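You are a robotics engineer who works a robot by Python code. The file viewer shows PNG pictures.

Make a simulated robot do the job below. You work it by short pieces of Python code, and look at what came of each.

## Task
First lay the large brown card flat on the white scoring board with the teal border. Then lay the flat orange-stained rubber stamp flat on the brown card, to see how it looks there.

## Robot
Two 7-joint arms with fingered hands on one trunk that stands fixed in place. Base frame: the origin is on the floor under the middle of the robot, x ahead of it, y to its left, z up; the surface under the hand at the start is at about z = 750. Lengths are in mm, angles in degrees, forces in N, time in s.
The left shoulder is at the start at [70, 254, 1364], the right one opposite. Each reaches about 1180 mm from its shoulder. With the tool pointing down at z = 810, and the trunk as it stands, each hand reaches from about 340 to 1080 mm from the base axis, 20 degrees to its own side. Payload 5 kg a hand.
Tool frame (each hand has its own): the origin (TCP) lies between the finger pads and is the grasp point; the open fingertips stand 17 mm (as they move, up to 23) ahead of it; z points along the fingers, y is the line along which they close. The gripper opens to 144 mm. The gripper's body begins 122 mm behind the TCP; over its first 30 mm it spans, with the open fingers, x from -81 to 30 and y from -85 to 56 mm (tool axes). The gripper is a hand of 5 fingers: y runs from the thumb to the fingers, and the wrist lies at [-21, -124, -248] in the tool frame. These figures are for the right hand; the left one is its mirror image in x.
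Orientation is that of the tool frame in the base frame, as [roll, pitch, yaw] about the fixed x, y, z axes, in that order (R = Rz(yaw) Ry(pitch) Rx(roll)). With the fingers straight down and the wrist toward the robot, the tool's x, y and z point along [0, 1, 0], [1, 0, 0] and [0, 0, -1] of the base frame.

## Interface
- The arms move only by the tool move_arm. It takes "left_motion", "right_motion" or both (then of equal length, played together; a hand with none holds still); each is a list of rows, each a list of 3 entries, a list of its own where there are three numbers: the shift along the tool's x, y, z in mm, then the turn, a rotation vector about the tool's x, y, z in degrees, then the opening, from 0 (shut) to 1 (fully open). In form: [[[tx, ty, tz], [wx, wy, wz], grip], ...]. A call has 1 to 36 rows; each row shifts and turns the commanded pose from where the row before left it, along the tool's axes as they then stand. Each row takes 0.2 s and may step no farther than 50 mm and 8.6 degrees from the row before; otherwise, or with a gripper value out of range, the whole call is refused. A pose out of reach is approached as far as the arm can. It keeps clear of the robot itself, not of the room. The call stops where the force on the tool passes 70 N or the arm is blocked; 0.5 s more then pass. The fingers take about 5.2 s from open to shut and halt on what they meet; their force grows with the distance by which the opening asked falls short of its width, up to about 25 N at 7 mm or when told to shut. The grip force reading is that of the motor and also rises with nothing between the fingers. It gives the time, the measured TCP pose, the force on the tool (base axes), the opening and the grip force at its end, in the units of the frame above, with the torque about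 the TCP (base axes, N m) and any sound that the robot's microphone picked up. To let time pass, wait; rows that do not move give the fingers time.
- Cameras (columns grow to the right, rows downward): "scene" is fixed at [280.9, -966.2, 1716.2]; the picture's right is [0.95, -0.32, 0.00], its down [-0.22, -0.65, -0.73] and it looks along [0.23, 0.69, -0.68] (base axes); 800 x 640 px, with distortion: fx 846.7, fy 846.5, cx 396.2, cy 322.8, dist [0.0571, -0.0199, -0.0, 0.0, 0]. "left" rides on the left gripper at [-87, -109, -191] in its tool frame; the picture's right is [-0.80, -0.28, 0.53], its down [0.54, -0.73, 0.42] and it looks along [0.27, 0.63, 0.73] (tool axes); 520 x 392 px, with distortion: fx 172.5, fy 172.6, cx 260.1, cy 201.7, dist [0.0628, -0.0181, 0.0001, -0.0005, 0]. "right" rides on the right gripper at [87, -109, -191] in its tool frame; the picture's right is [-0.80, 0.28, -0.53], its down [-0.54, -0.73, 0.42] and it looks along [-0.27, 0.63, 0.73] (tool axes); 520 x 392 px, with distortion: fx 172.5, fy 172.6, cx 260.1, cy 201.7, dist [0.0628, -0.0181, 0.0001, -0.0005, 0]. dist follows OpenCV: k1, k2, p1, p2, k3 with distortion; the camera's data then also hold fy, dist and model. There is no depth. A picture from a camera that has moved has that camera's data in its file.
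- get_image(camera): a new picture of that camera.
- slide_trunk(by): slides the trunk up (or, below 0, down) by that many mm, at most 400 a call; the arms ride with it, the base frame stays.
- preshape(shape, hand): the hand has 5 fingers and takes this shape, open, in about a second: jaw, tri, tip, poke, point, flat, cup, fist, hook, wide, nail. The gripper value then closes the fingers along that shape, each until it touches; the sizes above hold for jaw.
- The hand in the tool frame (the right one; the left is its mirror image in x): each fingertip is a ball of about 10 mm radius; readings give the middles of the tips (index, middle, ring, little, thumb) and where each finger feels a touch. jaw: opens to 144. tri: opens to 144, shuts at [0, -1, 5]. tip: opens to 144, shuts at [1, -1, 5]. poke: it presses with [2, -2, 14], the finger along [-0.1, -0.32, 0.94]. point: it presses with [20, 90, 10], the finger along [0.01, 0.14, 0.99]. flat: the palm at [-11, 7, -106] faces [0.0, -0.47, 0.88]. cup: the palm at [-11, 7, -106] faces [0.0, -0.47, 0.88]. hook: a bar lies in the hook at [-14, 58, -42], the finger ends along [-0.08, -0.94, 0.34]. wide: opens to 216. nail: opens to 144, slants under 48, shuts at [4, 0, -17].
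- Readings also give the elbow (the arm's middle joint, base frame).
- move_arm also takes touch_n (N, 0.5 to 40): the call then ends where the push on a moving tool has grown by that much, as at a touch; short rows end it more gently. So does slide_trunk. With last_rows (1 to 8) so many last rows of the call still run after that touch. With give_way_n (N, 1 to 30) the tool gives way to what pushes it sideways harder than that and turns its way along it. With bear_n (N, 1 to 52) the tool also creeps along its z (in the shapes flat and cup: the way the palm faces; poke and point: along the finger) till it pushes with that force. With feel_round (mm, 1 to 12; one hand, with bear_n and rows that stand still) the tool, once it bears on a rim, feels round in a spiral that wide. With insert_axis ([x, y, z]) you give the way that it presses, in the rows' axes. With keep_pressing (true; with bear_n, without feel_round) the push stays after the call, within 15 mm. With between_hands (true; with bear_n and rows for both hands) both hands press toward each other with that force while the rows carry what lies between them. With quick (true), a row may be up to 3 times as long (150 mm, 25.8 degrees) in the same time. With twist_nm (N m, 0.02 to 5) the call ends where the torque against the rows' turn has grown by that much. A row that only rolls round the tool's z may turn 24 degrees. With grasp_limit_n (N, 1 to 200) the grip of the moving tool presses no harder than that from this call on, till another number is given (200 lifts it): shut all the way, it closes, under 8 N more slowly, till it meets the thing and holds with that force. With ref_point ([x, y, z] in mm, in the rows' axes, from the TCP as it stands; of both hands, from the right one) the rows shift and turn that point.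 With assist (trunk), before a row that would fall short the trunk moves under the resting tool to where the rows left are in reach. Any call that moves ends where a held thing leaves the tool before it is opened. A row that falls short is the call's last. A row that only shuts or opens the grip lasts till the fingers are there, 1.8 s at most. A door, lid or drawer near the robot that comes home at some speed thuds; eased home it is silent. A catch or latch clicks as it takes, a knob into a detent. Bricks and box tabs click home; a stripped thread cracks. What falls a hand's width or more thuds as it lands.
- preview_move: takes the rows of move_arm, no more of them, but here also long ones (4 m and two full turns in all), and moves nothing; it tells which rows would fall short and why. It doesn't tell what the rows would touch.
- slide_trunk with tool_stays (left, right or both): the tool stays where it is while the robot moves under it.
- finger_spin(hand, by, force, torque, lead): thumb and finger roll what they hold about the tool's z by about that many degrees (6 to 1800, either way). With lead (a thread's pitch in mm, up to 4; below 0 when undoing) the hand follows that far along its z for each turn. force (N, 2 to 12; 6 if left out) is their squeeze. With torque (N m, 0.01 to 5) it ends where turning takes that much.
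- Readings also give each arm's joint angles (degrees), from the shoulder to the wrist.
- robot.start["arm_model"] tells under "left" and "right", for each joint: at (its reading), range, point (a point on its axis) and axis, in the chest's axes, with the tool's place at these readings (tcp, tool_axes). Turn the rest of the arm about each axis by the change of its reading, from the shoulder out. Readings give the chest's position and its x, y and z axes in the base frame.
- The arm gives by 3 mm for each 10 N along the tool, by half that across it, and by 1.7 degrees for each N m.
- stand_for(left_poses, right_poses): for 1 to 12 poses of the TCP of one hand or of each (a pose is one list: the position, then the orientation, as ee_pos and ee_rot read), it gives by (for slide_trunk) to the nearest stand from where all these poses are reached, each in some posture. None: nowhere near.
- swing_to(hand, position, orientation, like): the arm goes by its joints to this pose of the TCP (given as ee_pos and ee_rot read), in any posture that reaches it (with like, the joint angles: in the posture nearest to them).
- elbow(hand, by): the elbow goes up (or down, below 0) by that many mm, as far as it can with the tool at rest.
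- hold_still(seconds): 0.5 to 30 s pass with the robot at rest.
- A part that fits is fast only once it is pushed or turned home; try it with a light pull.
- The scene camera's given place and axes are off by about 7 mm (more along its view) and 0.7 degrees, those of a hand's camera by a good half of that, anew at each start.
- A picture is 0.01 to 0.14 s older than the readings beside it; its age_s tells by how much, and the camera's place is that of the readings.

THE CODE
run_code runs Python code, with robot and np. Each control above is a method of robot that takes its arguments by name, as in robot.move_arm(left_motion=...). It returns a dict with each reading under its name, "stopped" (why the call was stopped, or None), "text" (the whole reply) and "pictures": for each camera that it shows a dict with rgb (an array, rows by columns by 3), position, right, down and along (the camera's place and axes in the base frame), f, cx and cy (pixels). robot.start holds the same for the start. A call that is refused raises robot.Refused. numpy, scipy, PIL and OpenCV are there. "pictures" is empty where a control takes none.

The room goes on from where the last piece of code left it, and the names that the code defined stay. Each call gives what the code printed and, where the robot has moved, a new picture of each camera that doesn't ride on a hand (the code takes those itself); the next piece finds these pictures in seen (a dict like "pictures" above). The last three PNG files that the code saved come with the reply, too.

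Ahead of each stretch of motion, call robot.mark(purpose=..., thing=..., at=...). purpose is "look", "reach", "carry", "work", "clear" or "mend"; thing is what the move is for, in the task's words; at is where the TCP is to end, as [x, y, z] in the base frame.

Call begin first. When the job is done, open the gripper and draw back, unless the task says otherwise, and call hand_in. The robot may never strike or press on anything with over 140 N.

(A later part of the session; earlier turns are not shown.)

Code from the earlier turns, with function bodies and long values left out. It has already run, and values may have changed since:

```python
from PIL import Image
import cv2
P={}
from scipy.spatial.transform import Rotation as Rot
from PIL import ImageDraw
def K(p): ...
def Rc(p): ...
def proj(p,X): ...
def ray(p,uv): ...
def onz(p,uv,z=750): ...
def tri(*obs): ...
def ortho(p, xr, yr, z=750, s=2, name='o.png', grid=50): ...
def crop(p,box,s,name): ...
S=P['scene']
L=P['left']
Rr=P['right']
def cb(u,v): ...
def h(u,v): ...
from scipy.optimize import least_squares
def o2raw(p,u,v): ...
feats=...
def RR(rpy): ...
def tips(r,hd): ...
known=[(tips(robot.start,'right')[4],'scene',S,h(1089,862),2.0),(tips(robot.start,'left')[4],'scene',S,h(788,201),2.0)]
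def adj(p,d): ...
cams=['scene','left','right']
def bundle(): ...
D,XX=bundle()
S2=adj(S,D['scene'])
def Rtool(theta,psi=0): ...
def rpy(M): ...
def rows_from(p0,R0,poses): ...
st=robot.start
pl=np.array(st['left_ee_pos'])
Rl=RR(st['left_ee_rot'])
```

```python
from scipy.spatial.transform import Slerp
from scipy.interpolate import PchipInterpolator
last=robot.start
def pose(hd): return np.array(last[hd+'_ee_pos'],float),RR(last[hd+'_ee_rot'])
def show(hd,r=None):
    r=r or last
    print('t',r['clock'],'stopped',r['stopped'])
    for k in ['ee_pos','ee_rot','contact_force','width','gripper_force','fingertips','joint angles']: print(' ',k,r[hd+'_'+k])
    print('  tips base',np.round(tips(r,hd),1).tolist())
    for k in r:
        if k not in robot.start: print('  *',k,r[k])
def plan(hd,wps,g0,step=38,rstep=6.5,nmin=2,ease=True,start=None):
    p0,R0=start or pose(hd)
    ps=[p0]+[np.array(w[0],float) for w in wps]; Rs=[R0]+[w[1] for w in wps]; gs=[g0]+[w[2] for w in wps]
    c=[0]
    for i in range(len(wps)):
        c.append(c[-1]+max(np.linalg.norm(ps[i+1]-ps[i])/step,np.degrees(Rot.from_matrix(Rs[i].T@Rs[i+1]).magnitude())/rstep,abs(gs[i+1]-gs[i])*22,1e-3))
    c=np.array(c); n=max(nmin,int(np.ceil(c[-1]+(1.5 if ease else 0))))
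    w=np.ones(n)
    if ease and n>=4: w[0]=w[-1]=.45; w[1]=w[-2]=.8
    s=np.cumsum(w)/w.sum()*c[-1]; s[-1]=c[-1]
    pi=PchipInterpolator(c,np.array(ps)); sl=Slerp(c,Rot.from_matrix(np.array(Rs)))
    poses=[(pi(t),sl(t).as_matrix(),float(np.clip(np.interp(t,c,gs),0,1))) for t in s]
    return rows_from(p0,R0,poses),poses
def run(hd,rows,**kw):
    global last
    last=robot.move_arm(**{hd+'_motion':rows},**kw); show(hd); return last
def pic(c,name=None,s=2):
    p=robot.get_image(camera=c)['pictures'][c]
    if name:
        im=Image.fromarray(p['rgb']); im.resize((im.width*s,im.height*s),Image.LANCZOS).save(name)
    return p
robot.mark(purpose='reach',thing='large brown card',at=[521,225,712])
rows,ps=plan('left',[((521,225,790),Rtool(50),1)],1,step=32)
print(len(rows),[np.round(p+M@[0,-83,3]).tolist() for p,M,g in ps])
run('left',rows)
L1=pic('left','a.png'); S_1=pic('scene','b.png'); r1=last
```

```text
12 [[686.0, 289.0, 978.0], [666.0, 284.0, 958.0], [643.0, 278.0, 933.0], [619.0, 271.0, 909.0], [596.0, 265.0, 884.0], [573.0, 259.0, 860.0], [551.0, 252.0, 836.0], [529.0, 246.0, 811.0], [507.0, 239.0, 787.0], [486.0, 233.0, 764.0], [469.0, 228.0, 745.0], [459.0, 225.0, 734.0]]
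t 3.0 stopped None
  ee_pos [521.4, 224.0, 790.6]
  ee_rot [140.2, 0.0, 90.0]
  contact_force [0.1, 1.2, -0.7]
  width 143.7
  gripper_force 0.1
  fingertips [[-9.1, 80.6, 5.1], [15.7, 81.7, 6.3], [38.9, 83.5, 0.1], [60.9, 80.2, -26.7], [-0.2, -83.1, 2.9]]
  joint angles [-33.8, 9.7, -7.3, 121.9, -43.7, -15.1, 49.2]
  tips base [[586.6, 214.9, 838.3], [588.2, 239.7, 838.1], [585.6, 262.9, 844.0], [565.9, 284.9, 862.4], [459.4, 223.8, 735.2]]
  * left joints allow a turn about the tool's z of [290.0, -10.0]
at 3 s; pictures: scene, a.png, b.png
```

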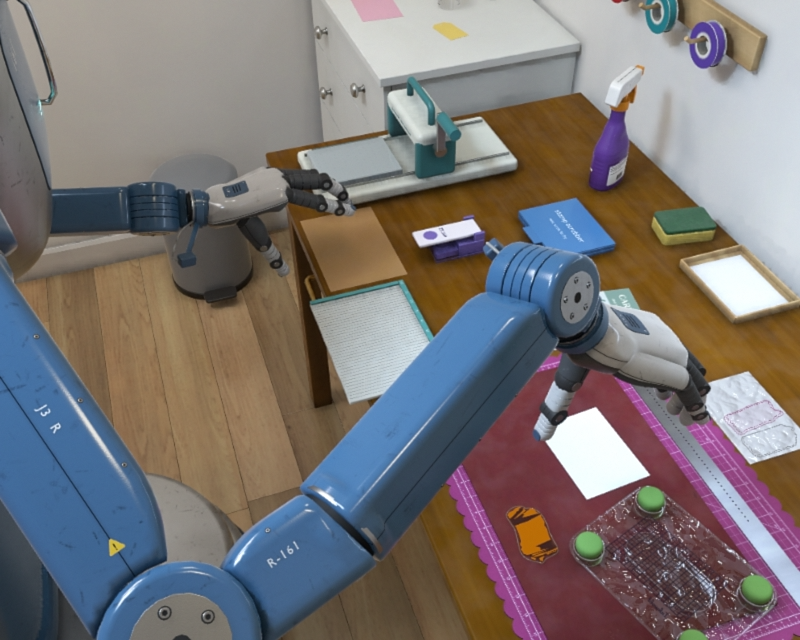

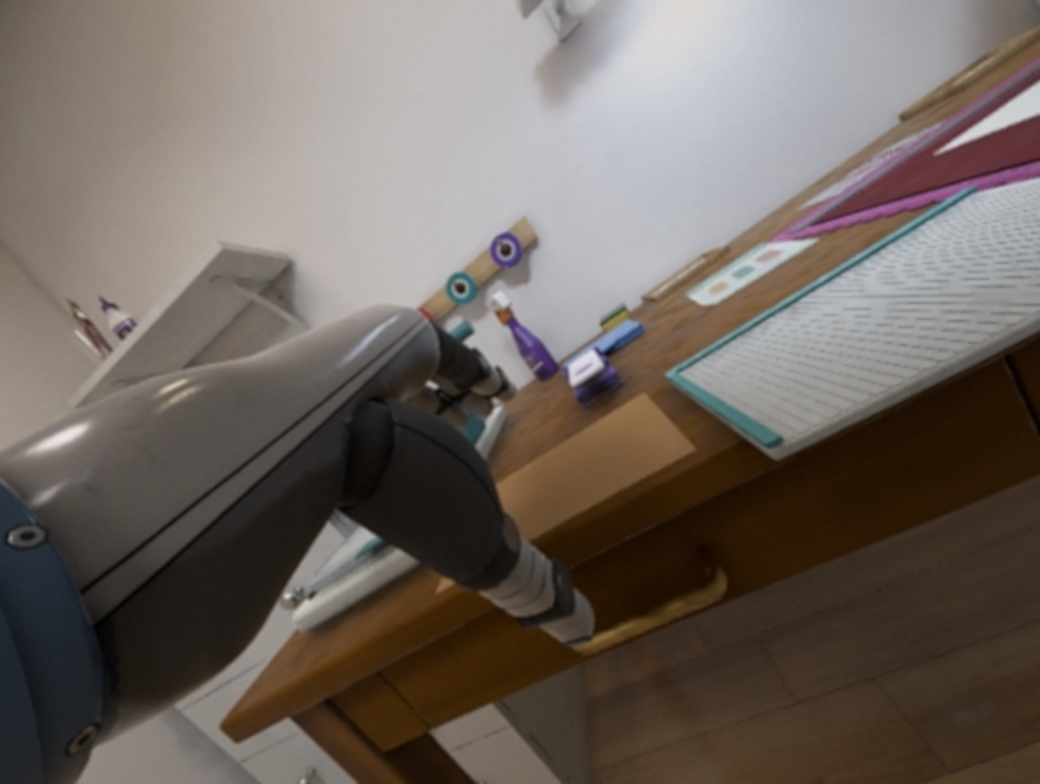

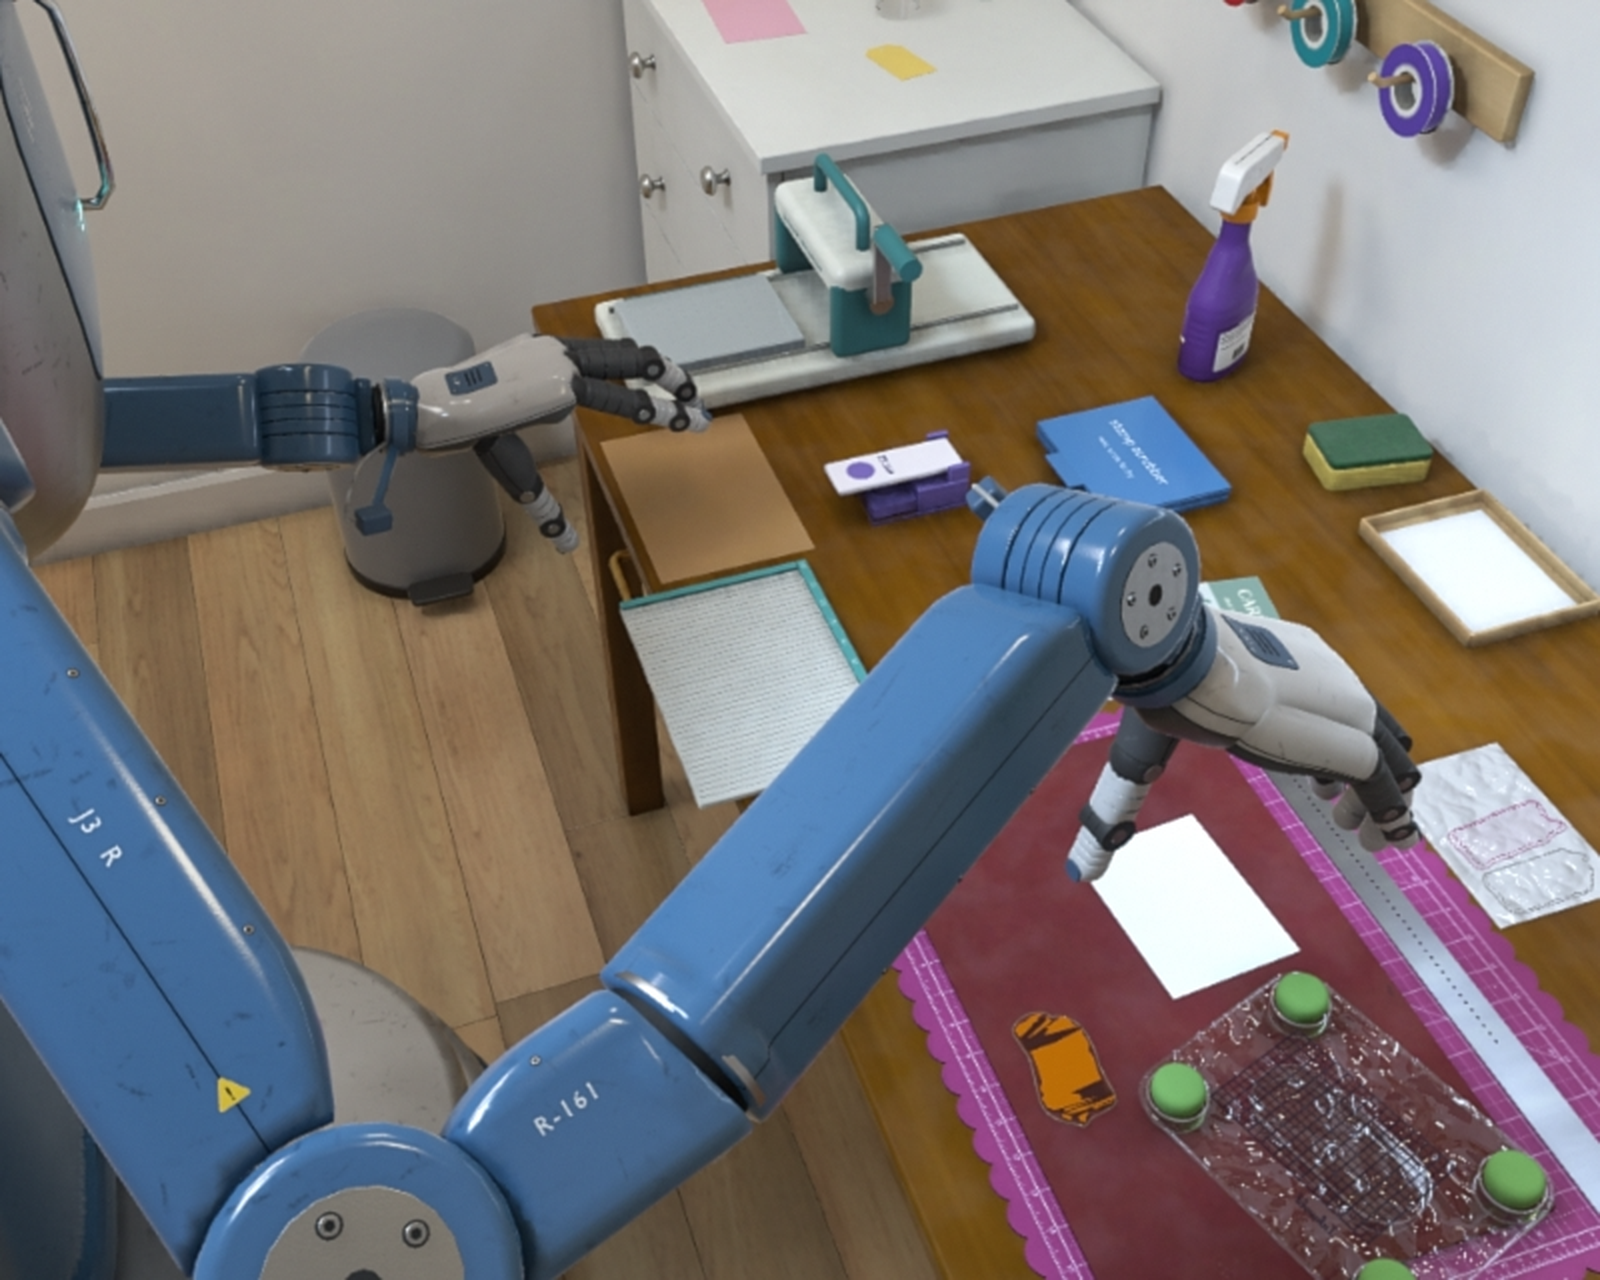

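```python
feats[0][2].append(('left',L1,h(645,393)))
feats.append((750.4,.5,[('scene',S,cb(305,559)),('left',L1,h(697,450))]))
feats.append((750.4,.5,[('scene',S,cb(151,207)),('left',L1,h(435,595))]))
known+= [(tips(r1,'left')[4],'scene',S,h(566,540),1.5),(tips(r1,'left')[0],'scene',S,h(698,421),1.5)]
D,XX=bundle(); print({c:np.round(D[c],2).tolist() for c in D}); print(XX[[0,1,-2,-1]])
S2=adj(S,D['scene']); L1a=adj(L1,D['left'])
print('handle',tri((S2,cb(182,497)),(L1a,h(585,649))))
print('board corner top',tri((S2,cb(200,608)),(L1a,h(767,443))))
print('board far corner top',tri((S2,cb(662,499)),(L1a,h(667,374))))
print('table corner',tri((S2,h(533,308)),(L1a,h(220,725))))
print('edge',onz(L1a,h(742,444)),onz(L1a,h(560,541)))
crop(L1,(270,160,440,340),6,'a.png')
ortho(L1a,(440,700),(-200,400),z=756,s=2.4,name='b.png',grid=20)
crop(S_1,(400,0,500,60),8,'c.png')
```

```text
cost 11.959839724869111 max 1.5151306169259502
{'scene': [-2.57, 2.08, 7.83, 0.33, 0.12, -0.76], 'left': [-1.09, -1.05, -2.68, -0.28, -0.34, 0.0], 'right': [0.16, -1.99, 4.36, 0.03, -0.07, 0.16]}
[[659.9 120.5 750.4]
 [659.3 336.9 750.4]
 [519.7 119.9 750.4]
 [519.5 336.9 750.3]]
handle (array([504.2, 257. , 671.1]), [1.8, 1.8])
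board corner top (array([477.1,  95.8, 761.2]), [0.3, 0.3])
board far corner top (array([641.8,  96.2, 761.1]), [0.4, 0.4])
table corner (array([511.2, 593.6, 748.5]), [1.7, 1.7])
edge [504.1 100.2 750. ] [502.8 220.8 750. ]
at 3 s; pictures: a.png, b.png, c.png
```

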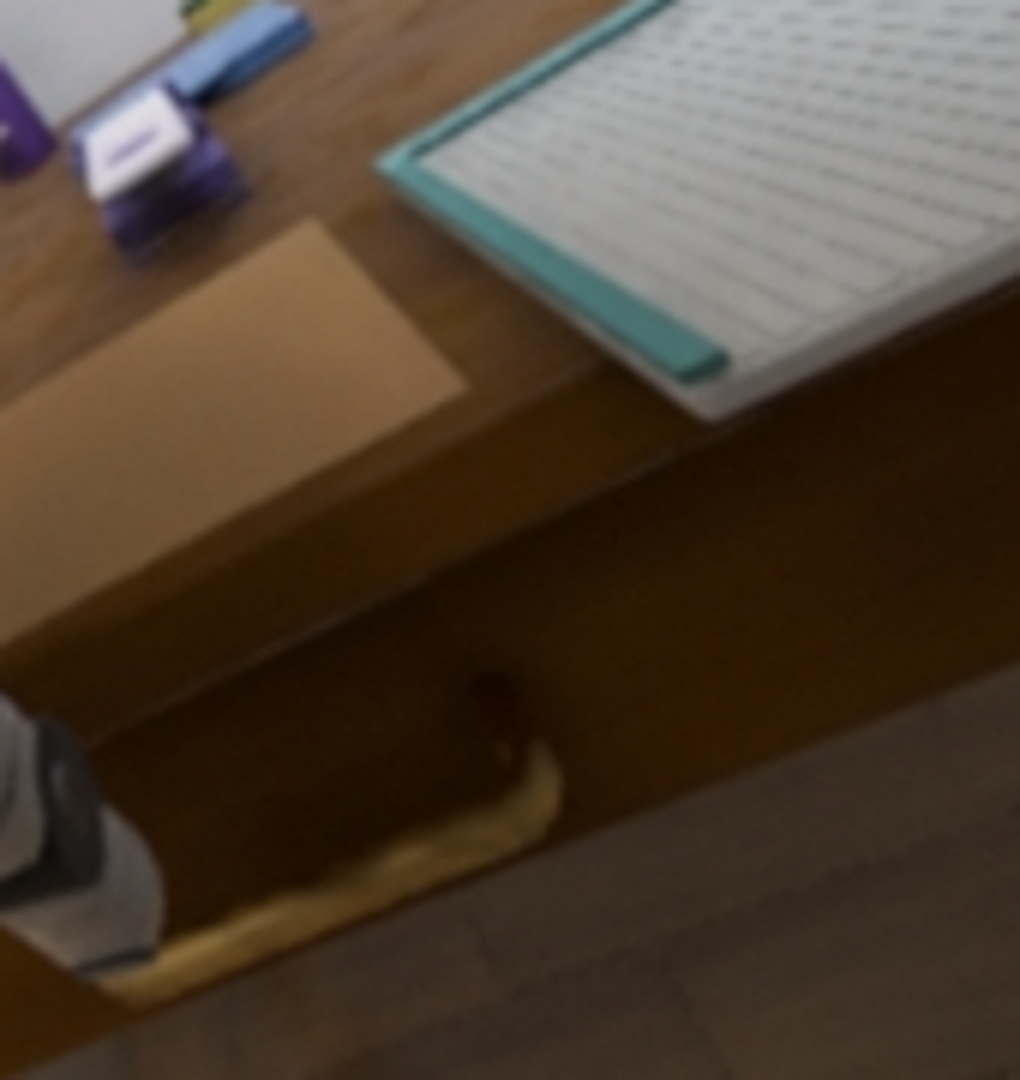

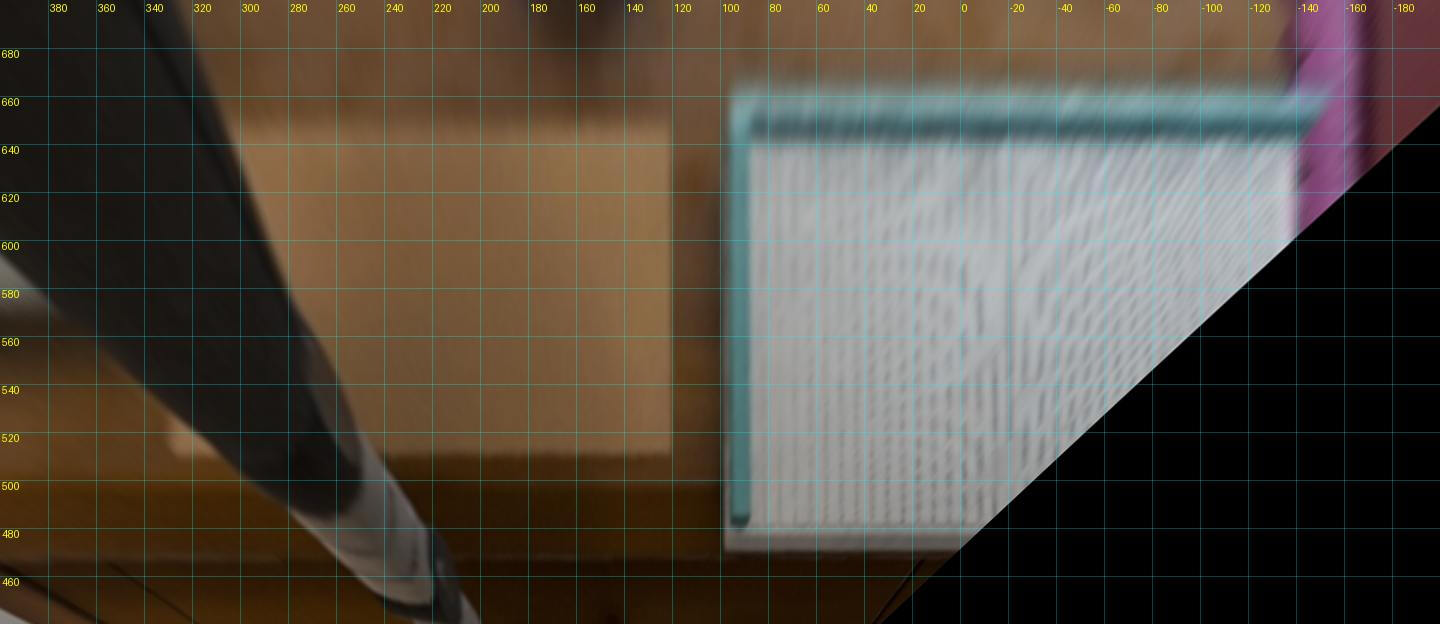

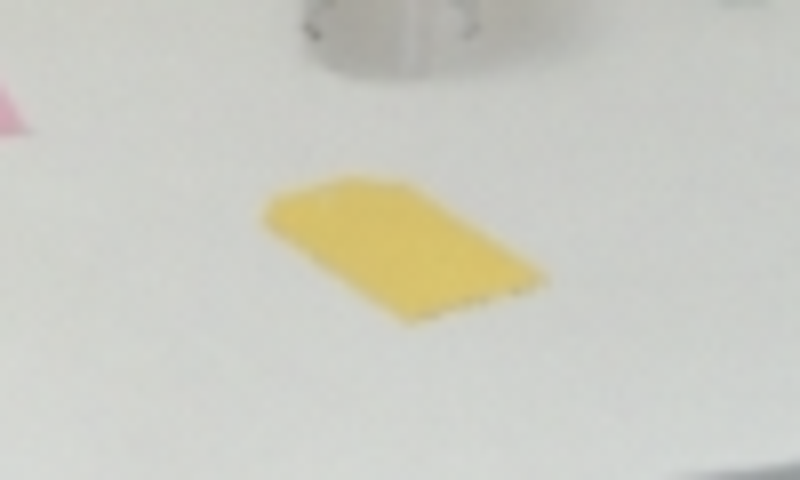

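```python
robot.mark(purpose='reach',thing='large brown card',at=[521,225,712])
rows,ps=plan('left',[((521,225,722),Rtool(50),1)],1,step=25)
run('left',rows)
def lin(hd,d,n,g):
    p,M=pose(hd); v=(M.T@np.array(d,float)/n).tolist(); return [[v,[0,0,0],g] for _ in range(n)]
r=run('left',lin('left',(0,0,-16),12,1),touch_n=2.0)
print(r['text'])
```

```text
t 5.1 stopped None
  ee_pos [519.9, 227.5, 722.2]
  ee_rot [140.1, 0.0, 90.3]
  contact_force [0.3, 0.1, -0.5]
  width 143.7
  gripper_force 0.1
  fingertips [[-9.1, 80.6, 5.1], [15.7, 81.7, 6.3], [38.9, 83.5, 0.1], [60.9, 80.2, -26.7], [-0.2, -83.1, 2.9]]
  joint angles [-32.8, 1.6, -1.7, 111.9, -47.6, -3.1, 48.6]
  tips base [[585.1, 218.7, 770.0], [586.5, 243.5, 769.8], [583.8, 266.7, 775.7], [564.0, 288.6, 794.1], [458.0, 227.0, 666.7]]
  * left joints allow a turn about the tool's z of [310.0, 0.0]
t 8.2 stopped stopped in row 12 (left hand): the force on the tool changed by as much as was asked; the commanded pose now lies on the row's line, as far along as the tool got
  ee_pos [520.6, 227.6, 710.2]
  ee_rot [139.6, 0.1, 90.0]
  contact_force [1.5, -0.4, 2.1]
  width 143.8
  gripper_force 0.1
  fingertips [[-10.1, 82.4, 3.7], [16.8, 82.7, 4.3], [38.9, 83.5, 0.1], [60.9, 80.2, -26.7], [-0.2, -83.1, 2.9]]
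  joint angles [-32.4, -1.0, 0.2, 109.4, -48.3, 0.7, 47.6]
  tips base [[585.7, 217.6, 760.8], [586.4, 244.5, 760.5], [584.3, 266.6, 764.2], [564.4, 288.6, 782.4], [459.2, 227.3, 654.1]]
  * left_touch [[-8.6, 75.5, 10.9], [16.2, 77.2, 11.7], None, None, None]
  * left joints allow a turn about the tool's z of [310.0, 0.0]
  * stopped in row 12 (left hand) the force on the tool changed by as much as was asked; the commanded pose now lies on the row's line, as far along as the tool got
clock: 8.2
left_ee_pos: [520.6, 227.6, 710.2]
left_ee_rot: [139.6, 0.1, 90.0]
left_contact_force: [1.5, -0.4, 2.1]
left_ft_torque: [0.02, -0.07, -0.04]
left_width: 143.8
left_gripper_force: 0.1
left_shape: jaw
left_fingertips: [[-10.1, 82.4, 3.7], [16.8, 82.7, 4.3], [38.9, 83.5, 0.1], [60.9, 80.2, -26.7], [-0.2, -83.1, 2.9]]
left_touch: [[-8.6, 75.5, 10.9], [16.2, 77.2, 11.7], -, -, -]
left_joint angles: [-32.4, -1.0, 0.2, 109.4, -48.3, 0.7, 47.6]
left_elbow: [-151.1, 247.7, 951.8]
right_ee_pos: [726.5, -406.8, 934.7]
right_ee_rot: [-179.9, -0.2, 90.0]
right_contact_force: [-0.5, -0.1, -0.1]
right_ft_torque: [0.01, -0.03, -0.02]
right_width: 143.6
right_gripper_force: 0.2
right_shape: jaw
right_fingertips: [[8.6, 80.9, 5.0], [-16.1, 82.6, 6.7], [-39.9, 83.4, 0.8], [-60.7, 80.1, -25.9], [-0.3, -83.0, 3.1]]
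right_joint angles: [23.7, 52.5, -24.9, 108.2, -140.5, 71.1, -148.7]
right_elbow: [220.1, -616.9, 1104.9]
left joints allow a turn about the tool's z of: [310.0, 0.0]
trunk travel left (down, up): [-462.0, 478.0]
chest position: [4.6, -1.4, 1363.8]
chest axes: [[1.0, 0.0, -0.0028], [0.0, 1.0, 0.0016], [0.0028, -0.0016, 1.0]]
stopped in row 12 (left hand): the force on the tool changed by as much as was asked; the commanded pose now lies on the row's line, as far along as the tool got
at 8 s; pictures: scene
```

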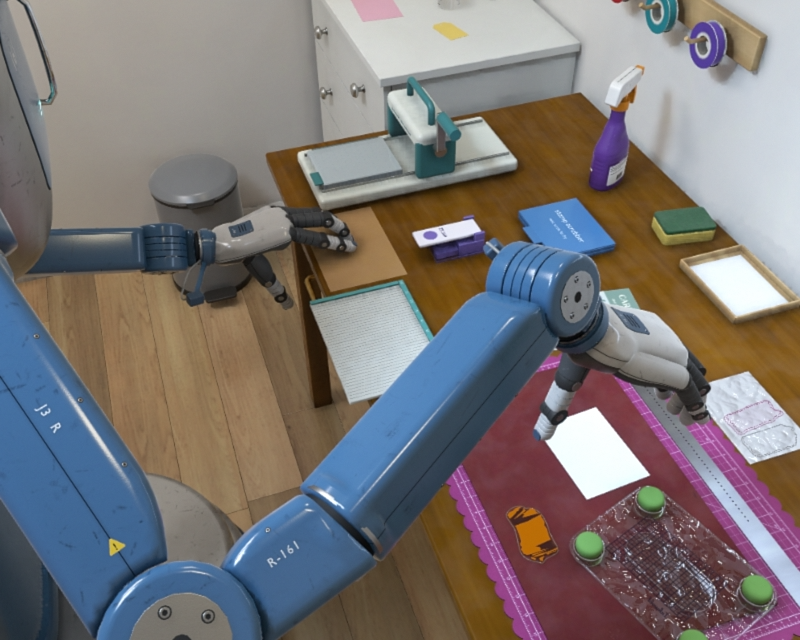

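```python
p,M=pose('left')
robot.mark(purpose='work',thing='large brown card',at=(p+[-58,0,-0.5]).tolist())
rows,ps=plan('left',[(p+[-58,0,-0.5],M,1)],1,step=7)
pv=robot.preview_move(left_motion=rows)['text']; print(pv)
if pv.startswith('every row'):
    run('left',rows)
    L2=pic('left','a.png'); S_2=pic('scene'); crop(S_2,(180,170,460,420),4,'b.png')
    ortho(adj(S_2,D['scene']),(420,700),(-200,400),z=750.4,s=2.4,name='c.png',grid=20)
```

```text
every row is in reach
left fingertips at the last pose, as now bent (base frame): [[527.0, 218.0, 759.0], [528.0, 243.0, 759.0], [525.0, 266.0, 762.0], [505.0, 288.0, 781.0], [400.0, 227.0, 653.0]]
t 10.7 stopped None
  ee_pos [461.3, 226.1, 710.4]
  ee_rot [139.4, 0.1, 90.0]
  contact_force [1.3, -0.5, 1.7]
  width 142.8
  gripper_force 0.1
  fingertips [[-8.1, 81.0, 5.3], [16.4, 81.8, 5.6], [38.9, 83.5, 0.1], [60.9, 80.2, -26.7], [-0.2, -83.1, 2.9]]
  joint angles [-39.2, -3.4, 2.1, 112.0, -34.5, 5.8, 32.5]
  tips base [[526.3, 218.1, 759.1], [527.1, 242.6, 759.4], [524.8, 265.1, 764.6], [504.8, 287.1, 782.8], [400.1, 225.8, 654.1]]
  * left_touch [[-7.5, 75.5, 11.9], [15.5, 75.9, 12.0], None, None, None]
  * left joints allow a turn about the tool's z of [290.0, 0.0]
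at 11 s; pictures: scene, a.png, b.png, c.png
```

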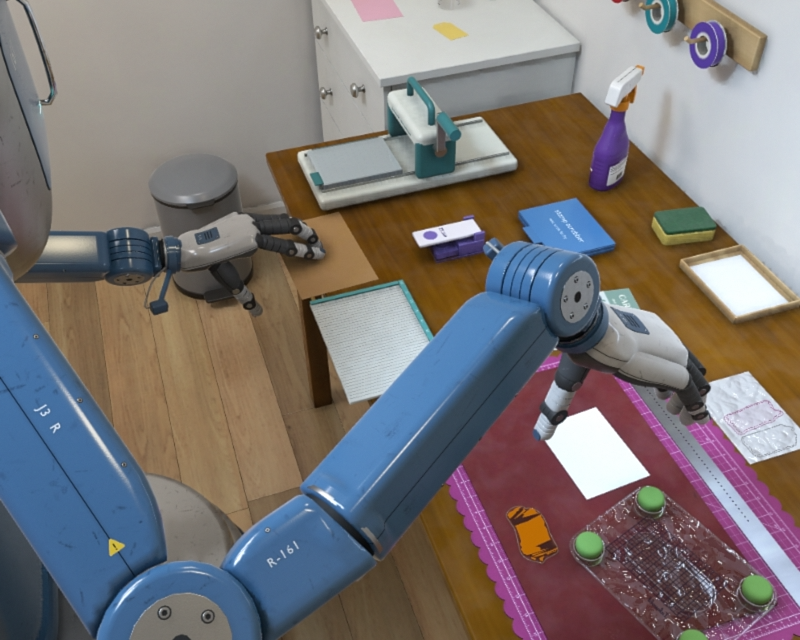

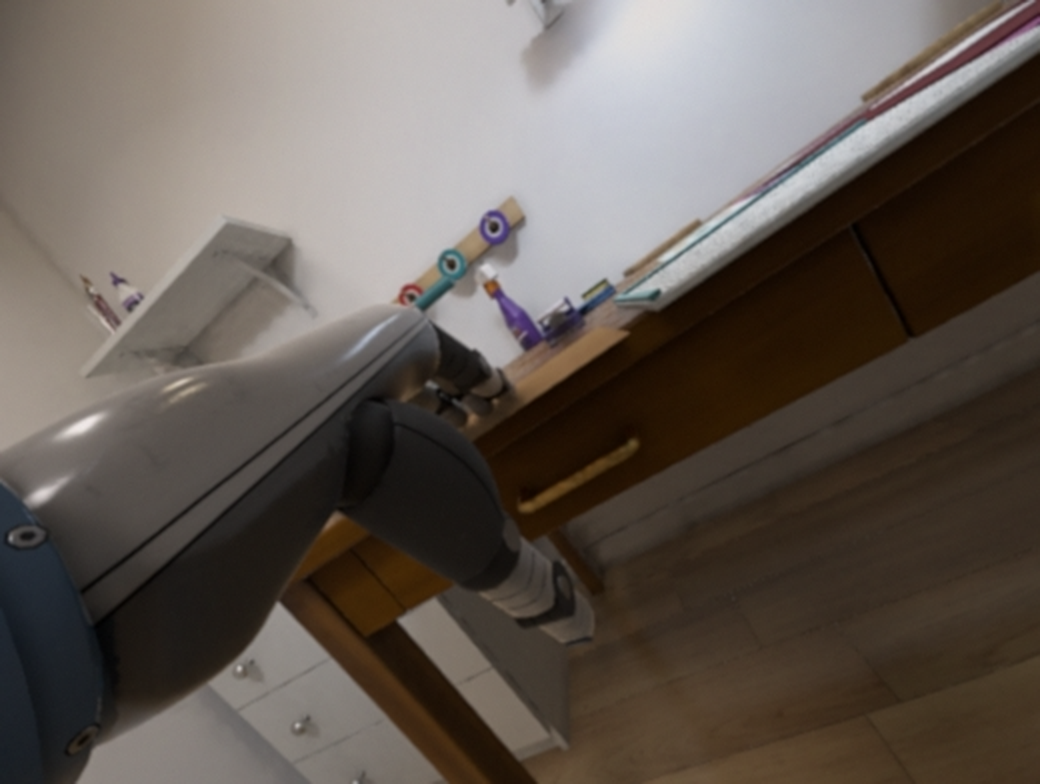

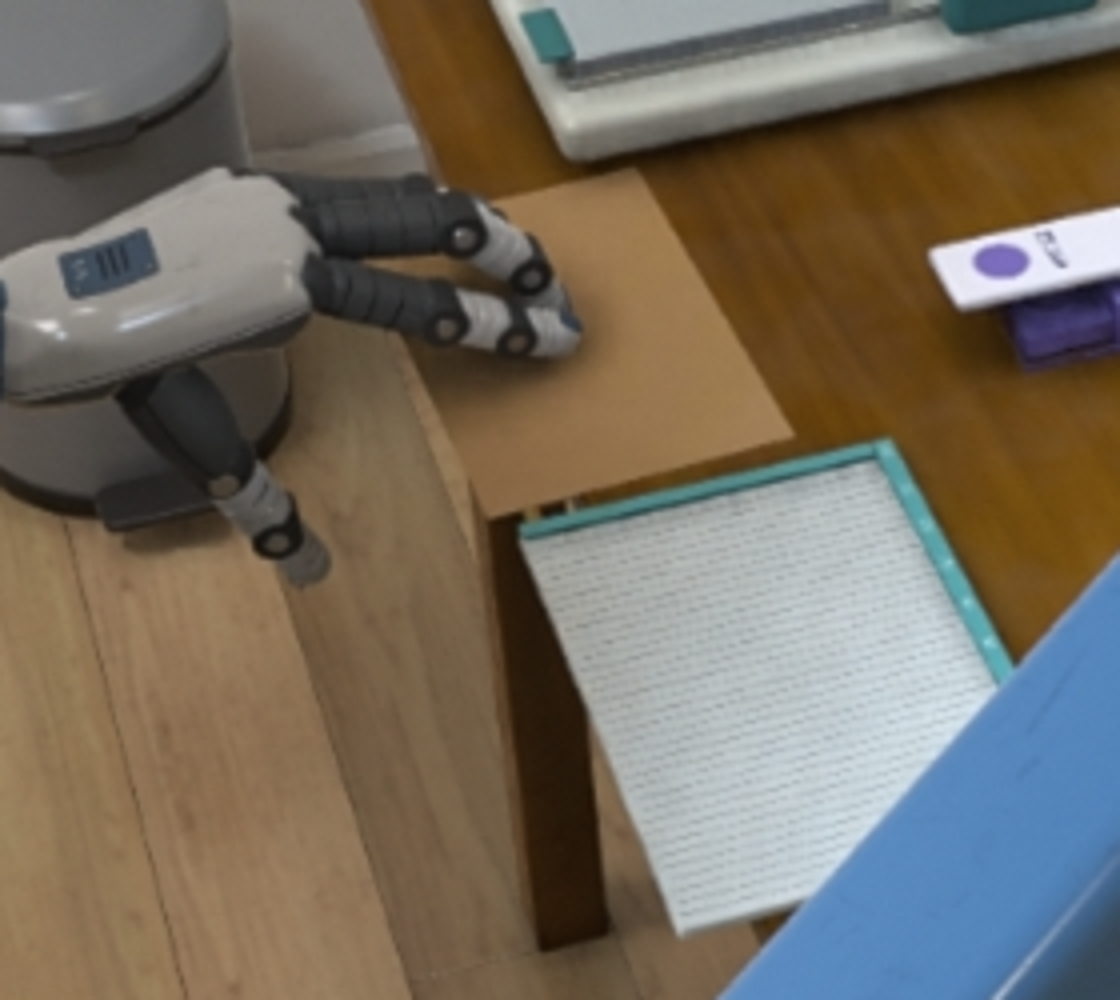

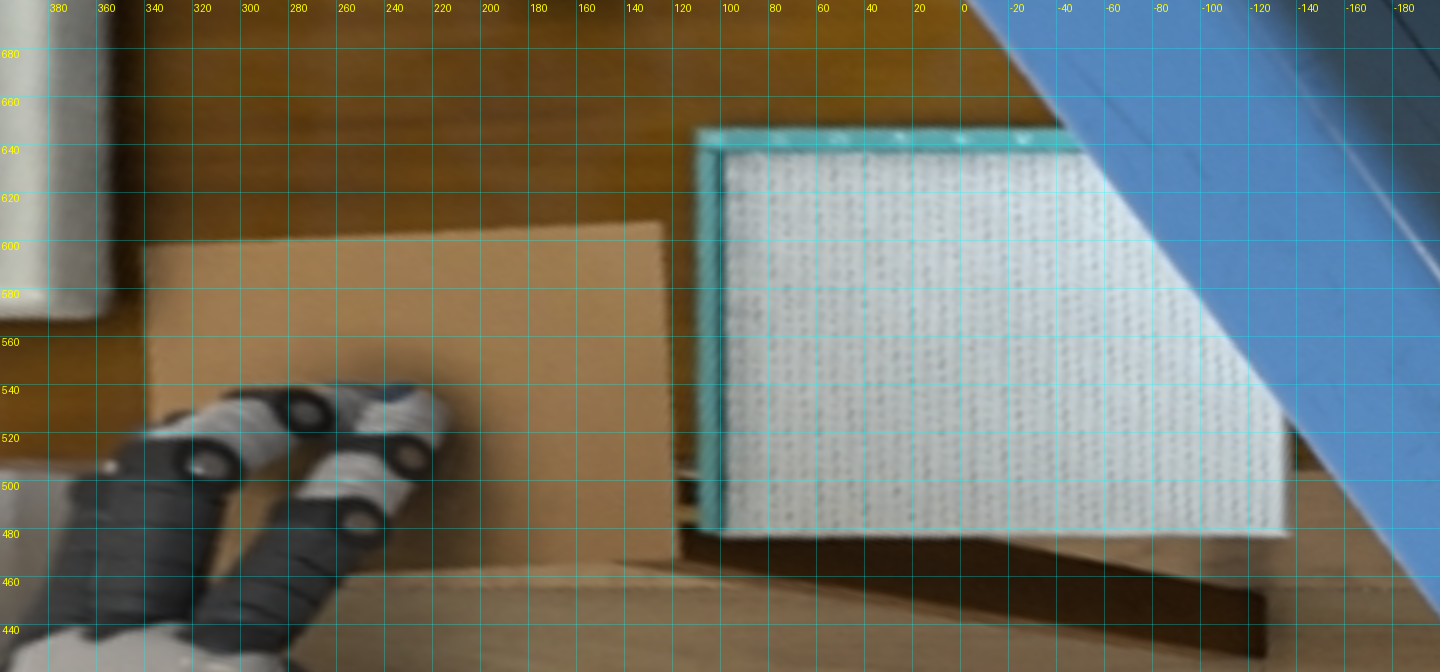

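```python
p,M=pose('left')
G=np.array([480,226,750.8])
robot.mark(purpose='reach',thing='large brown card',at=G.tolist())
rows,ps=plan('left',[(p+[0,0,8],M,1),(G,Rtool(0),0.3)],1,step=6)
print(len(rows),np.round([r[2] for r in rows],2).tolist())
pv=robot.preview_move(left_motion=rows)['text']; print(pv)
if pv.startswith('every row'):
    run('left',rows)
    L3=pic('left','a.png'); S_3=pic('scene'); crop(S_3,(180,170,460,420),4,'b.png')
    ortho(adj(S_3,D['scene']),(420,700),(-200,400),z=750.4,s=2.4,name='c.png',grid=20)
```

```text
19 [1.0, 1.0, 0.96, 0.92, 0.88, 0.83, 0.79, 0.75, 0.7, 0.66, 0.62, 0.57, 0.53, 0.48, 0.44, 0.4, 0.35, 0.32, 0.3]
every row is in reach
left fingertips at the last pose, as now bent (base frame): [[486.0, 218.0, 830.0], [486.0, 243.0, 831.0], [481.0, 266.0, 832.0], [454.0, 288.0, 829.0], [483.0, 227.0, 666.0]]
t 16.6 stopped None
  ee_pos [480.4, 228.4, 750.2]
  ee_rot [90.8, 0.0, 90.0]
  contact_force [0.0, 0.8, -0.3]
  width 44.1
  gripper_force 0.1
  fingertips [[-8.1, 30.8, 6.0], [14.8, 31.9, 4.5], [39.4, 33.6, 0.5], [59.7, 36.3, -16.7], [-0.9, -32.6, 4.5]]
  joint angles [-21.5, 14.1, -20.6, 76.2, 22.9, 77.6, -16.2]
  tips base [[486.8, 220.3, 780.9], [485.3, 243.2, 782.0], [481.4, 267.8, 783.8], [464.2, 288.1, 786.7], [484.4, 227.5, 717.5]]
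  * left joints allow a turn about the tool's z of [300.0, -340.0]
at 17 s; pictures: scene, a.png, b.png, c.png
```

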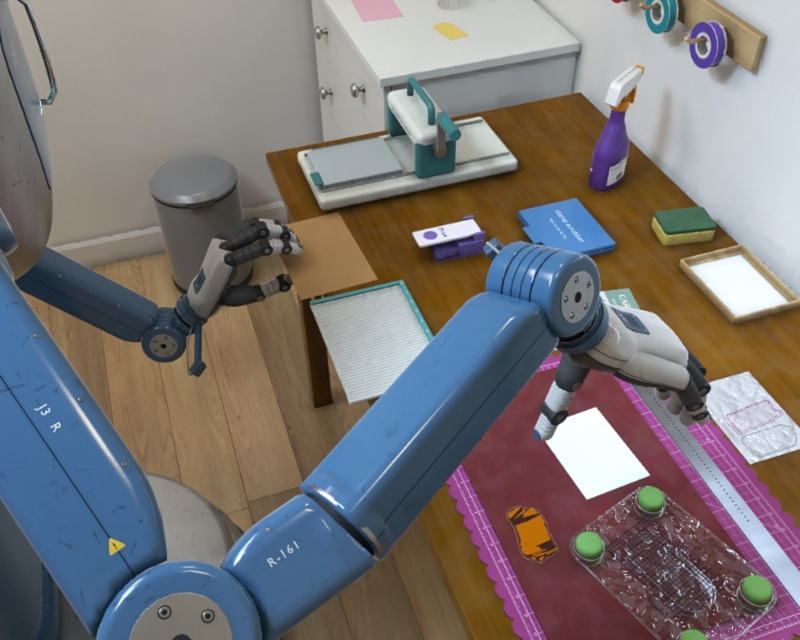

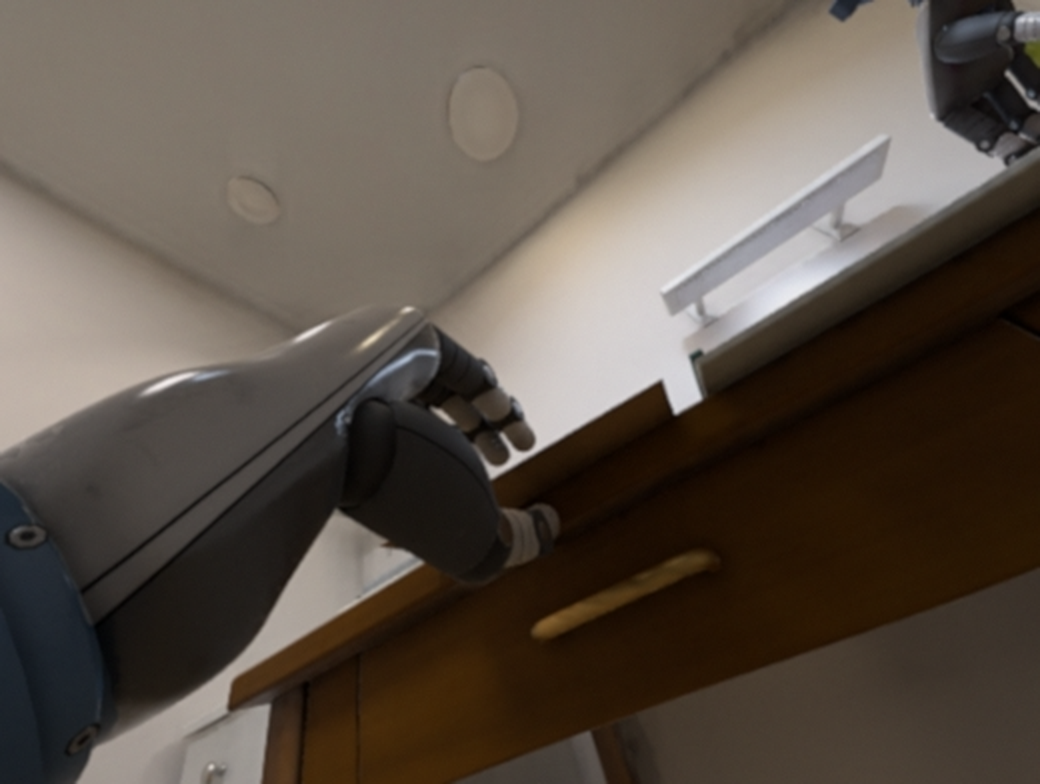

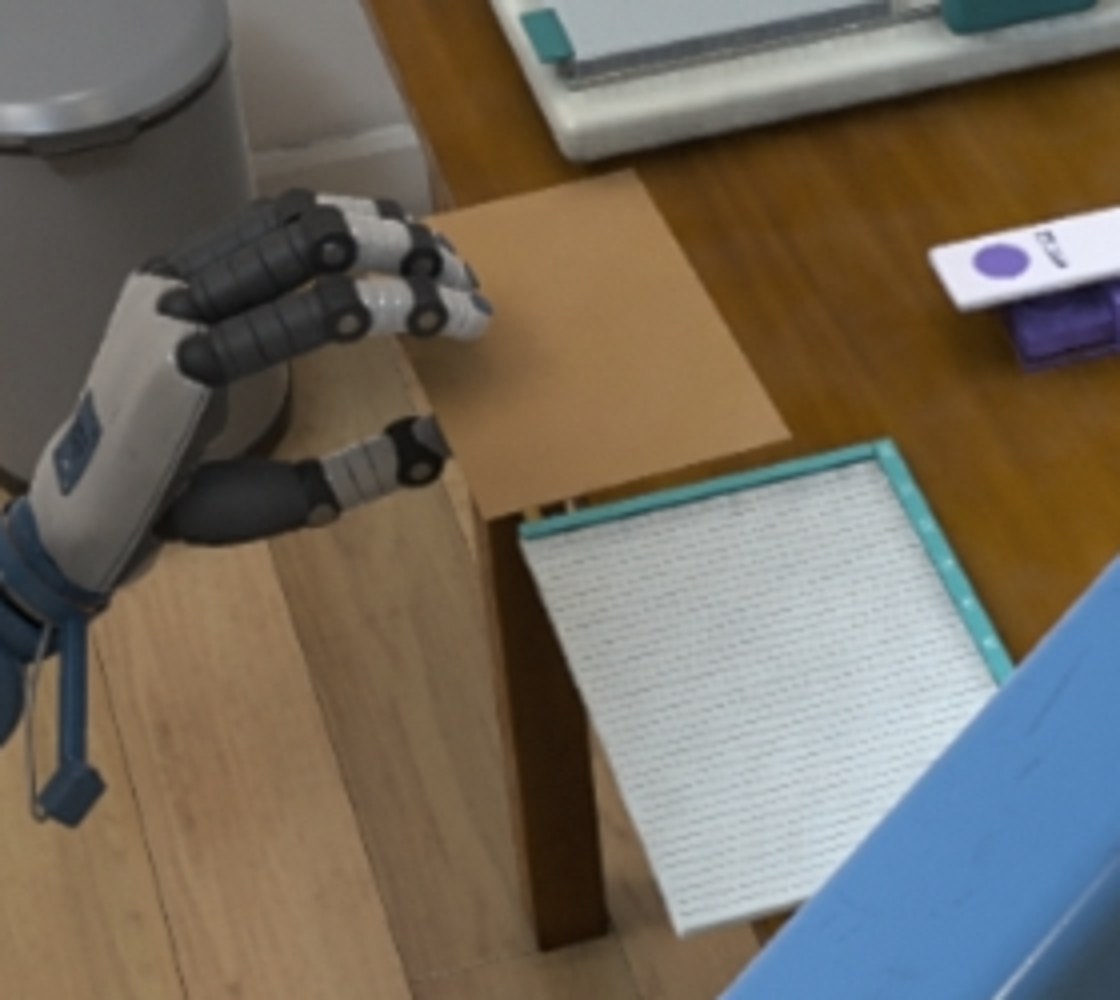

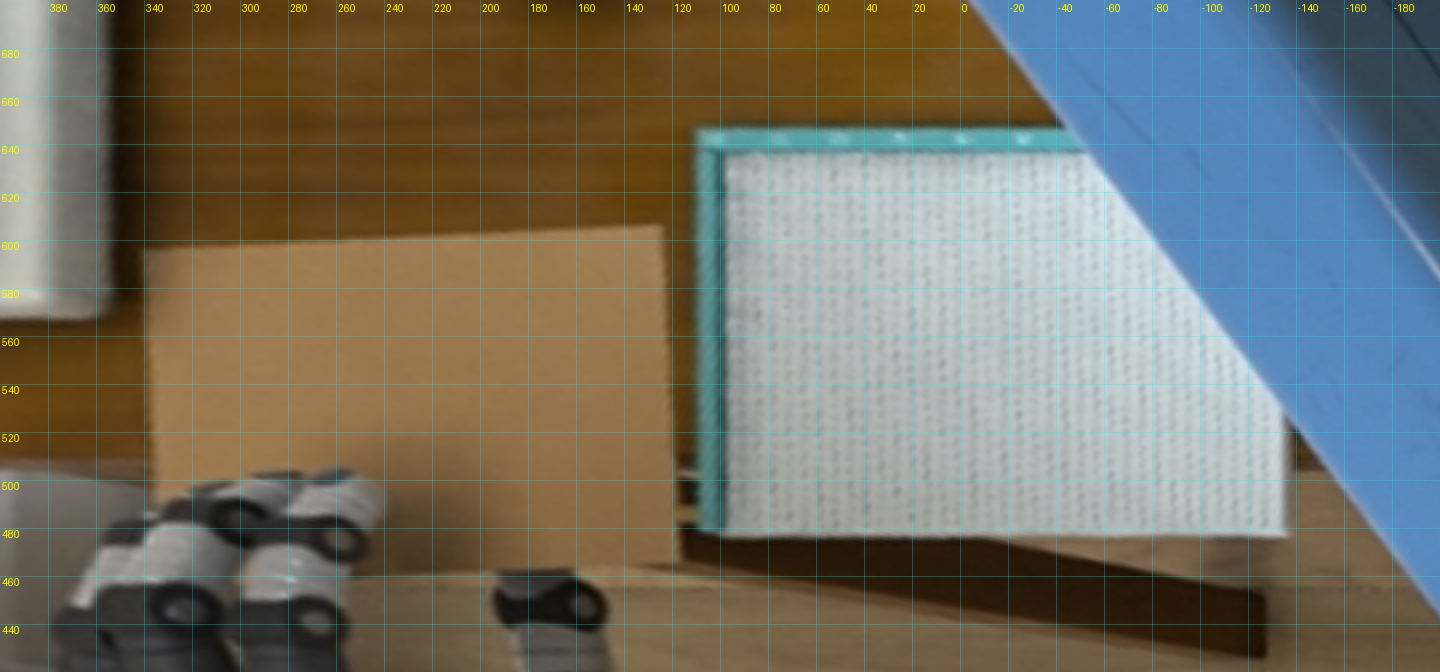

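```python
robot.mark(purpose='reach',thing='large brown card',at=[480,228,751])
rows=[[[0,0.25,0],[0,0,0],g] for g in (0.26,0.22,0.18,0.14)]+[[[0,0,0],[0,0,0],0]]*3
run('left',rows,grasp_limit_n=15)
L4=pic('left','a.png'); S_4=pic('scene'); crop(S_4,(180,170,460,420),4,'b.png')
ortho(adj(S_4,D['scene']),(420,700),(-200,400),z=750.4,s=2.4,name='c.png',grid=20)
```

```text
t 21.2 stopped None
  ee_pos [481.5, 228.0, 750.0]
  ee_rot [90.3, 0.0, 90.1]
  contact_force [0.3, 0.5, 0.7]
  width 0.1
  gripper_force 15.1
  fingertips [[-8.6, 6.8, 6.0], [15.0, 7.7, 4.3], [39.2, 6.3, 1.4], [60.9, 6.5, -17.1], [-0.2, -9.7, 5.0]]
  joint angles [-21.3, 14.0, -20.6, 75.8, 22.8, 78.1, -16.2]
  tips base [[487.6, 219.4, 756.8], [485.8, 243.0, 757.7], [482.9, 267.2, 756.3], [464.3, 288.9, 756.6], [486.4, 227.8, 740.3]]
  * left_mean force [0.01, 0.07, 0.55]
  * left_touch [[-8.8, -0.6, 6.7], [14.7, -1.2, 5.6], [39.7, -0.8, 0.7], None, [-0.1, -1.6, 3.0]]
  * right_mean force [-0.13, -0.15, 0.22]
  * left joints allow a turn about the tool's z of [330.0, -330.0]
at 21 s; pictures: scene, a.png, b.png, c.png
```

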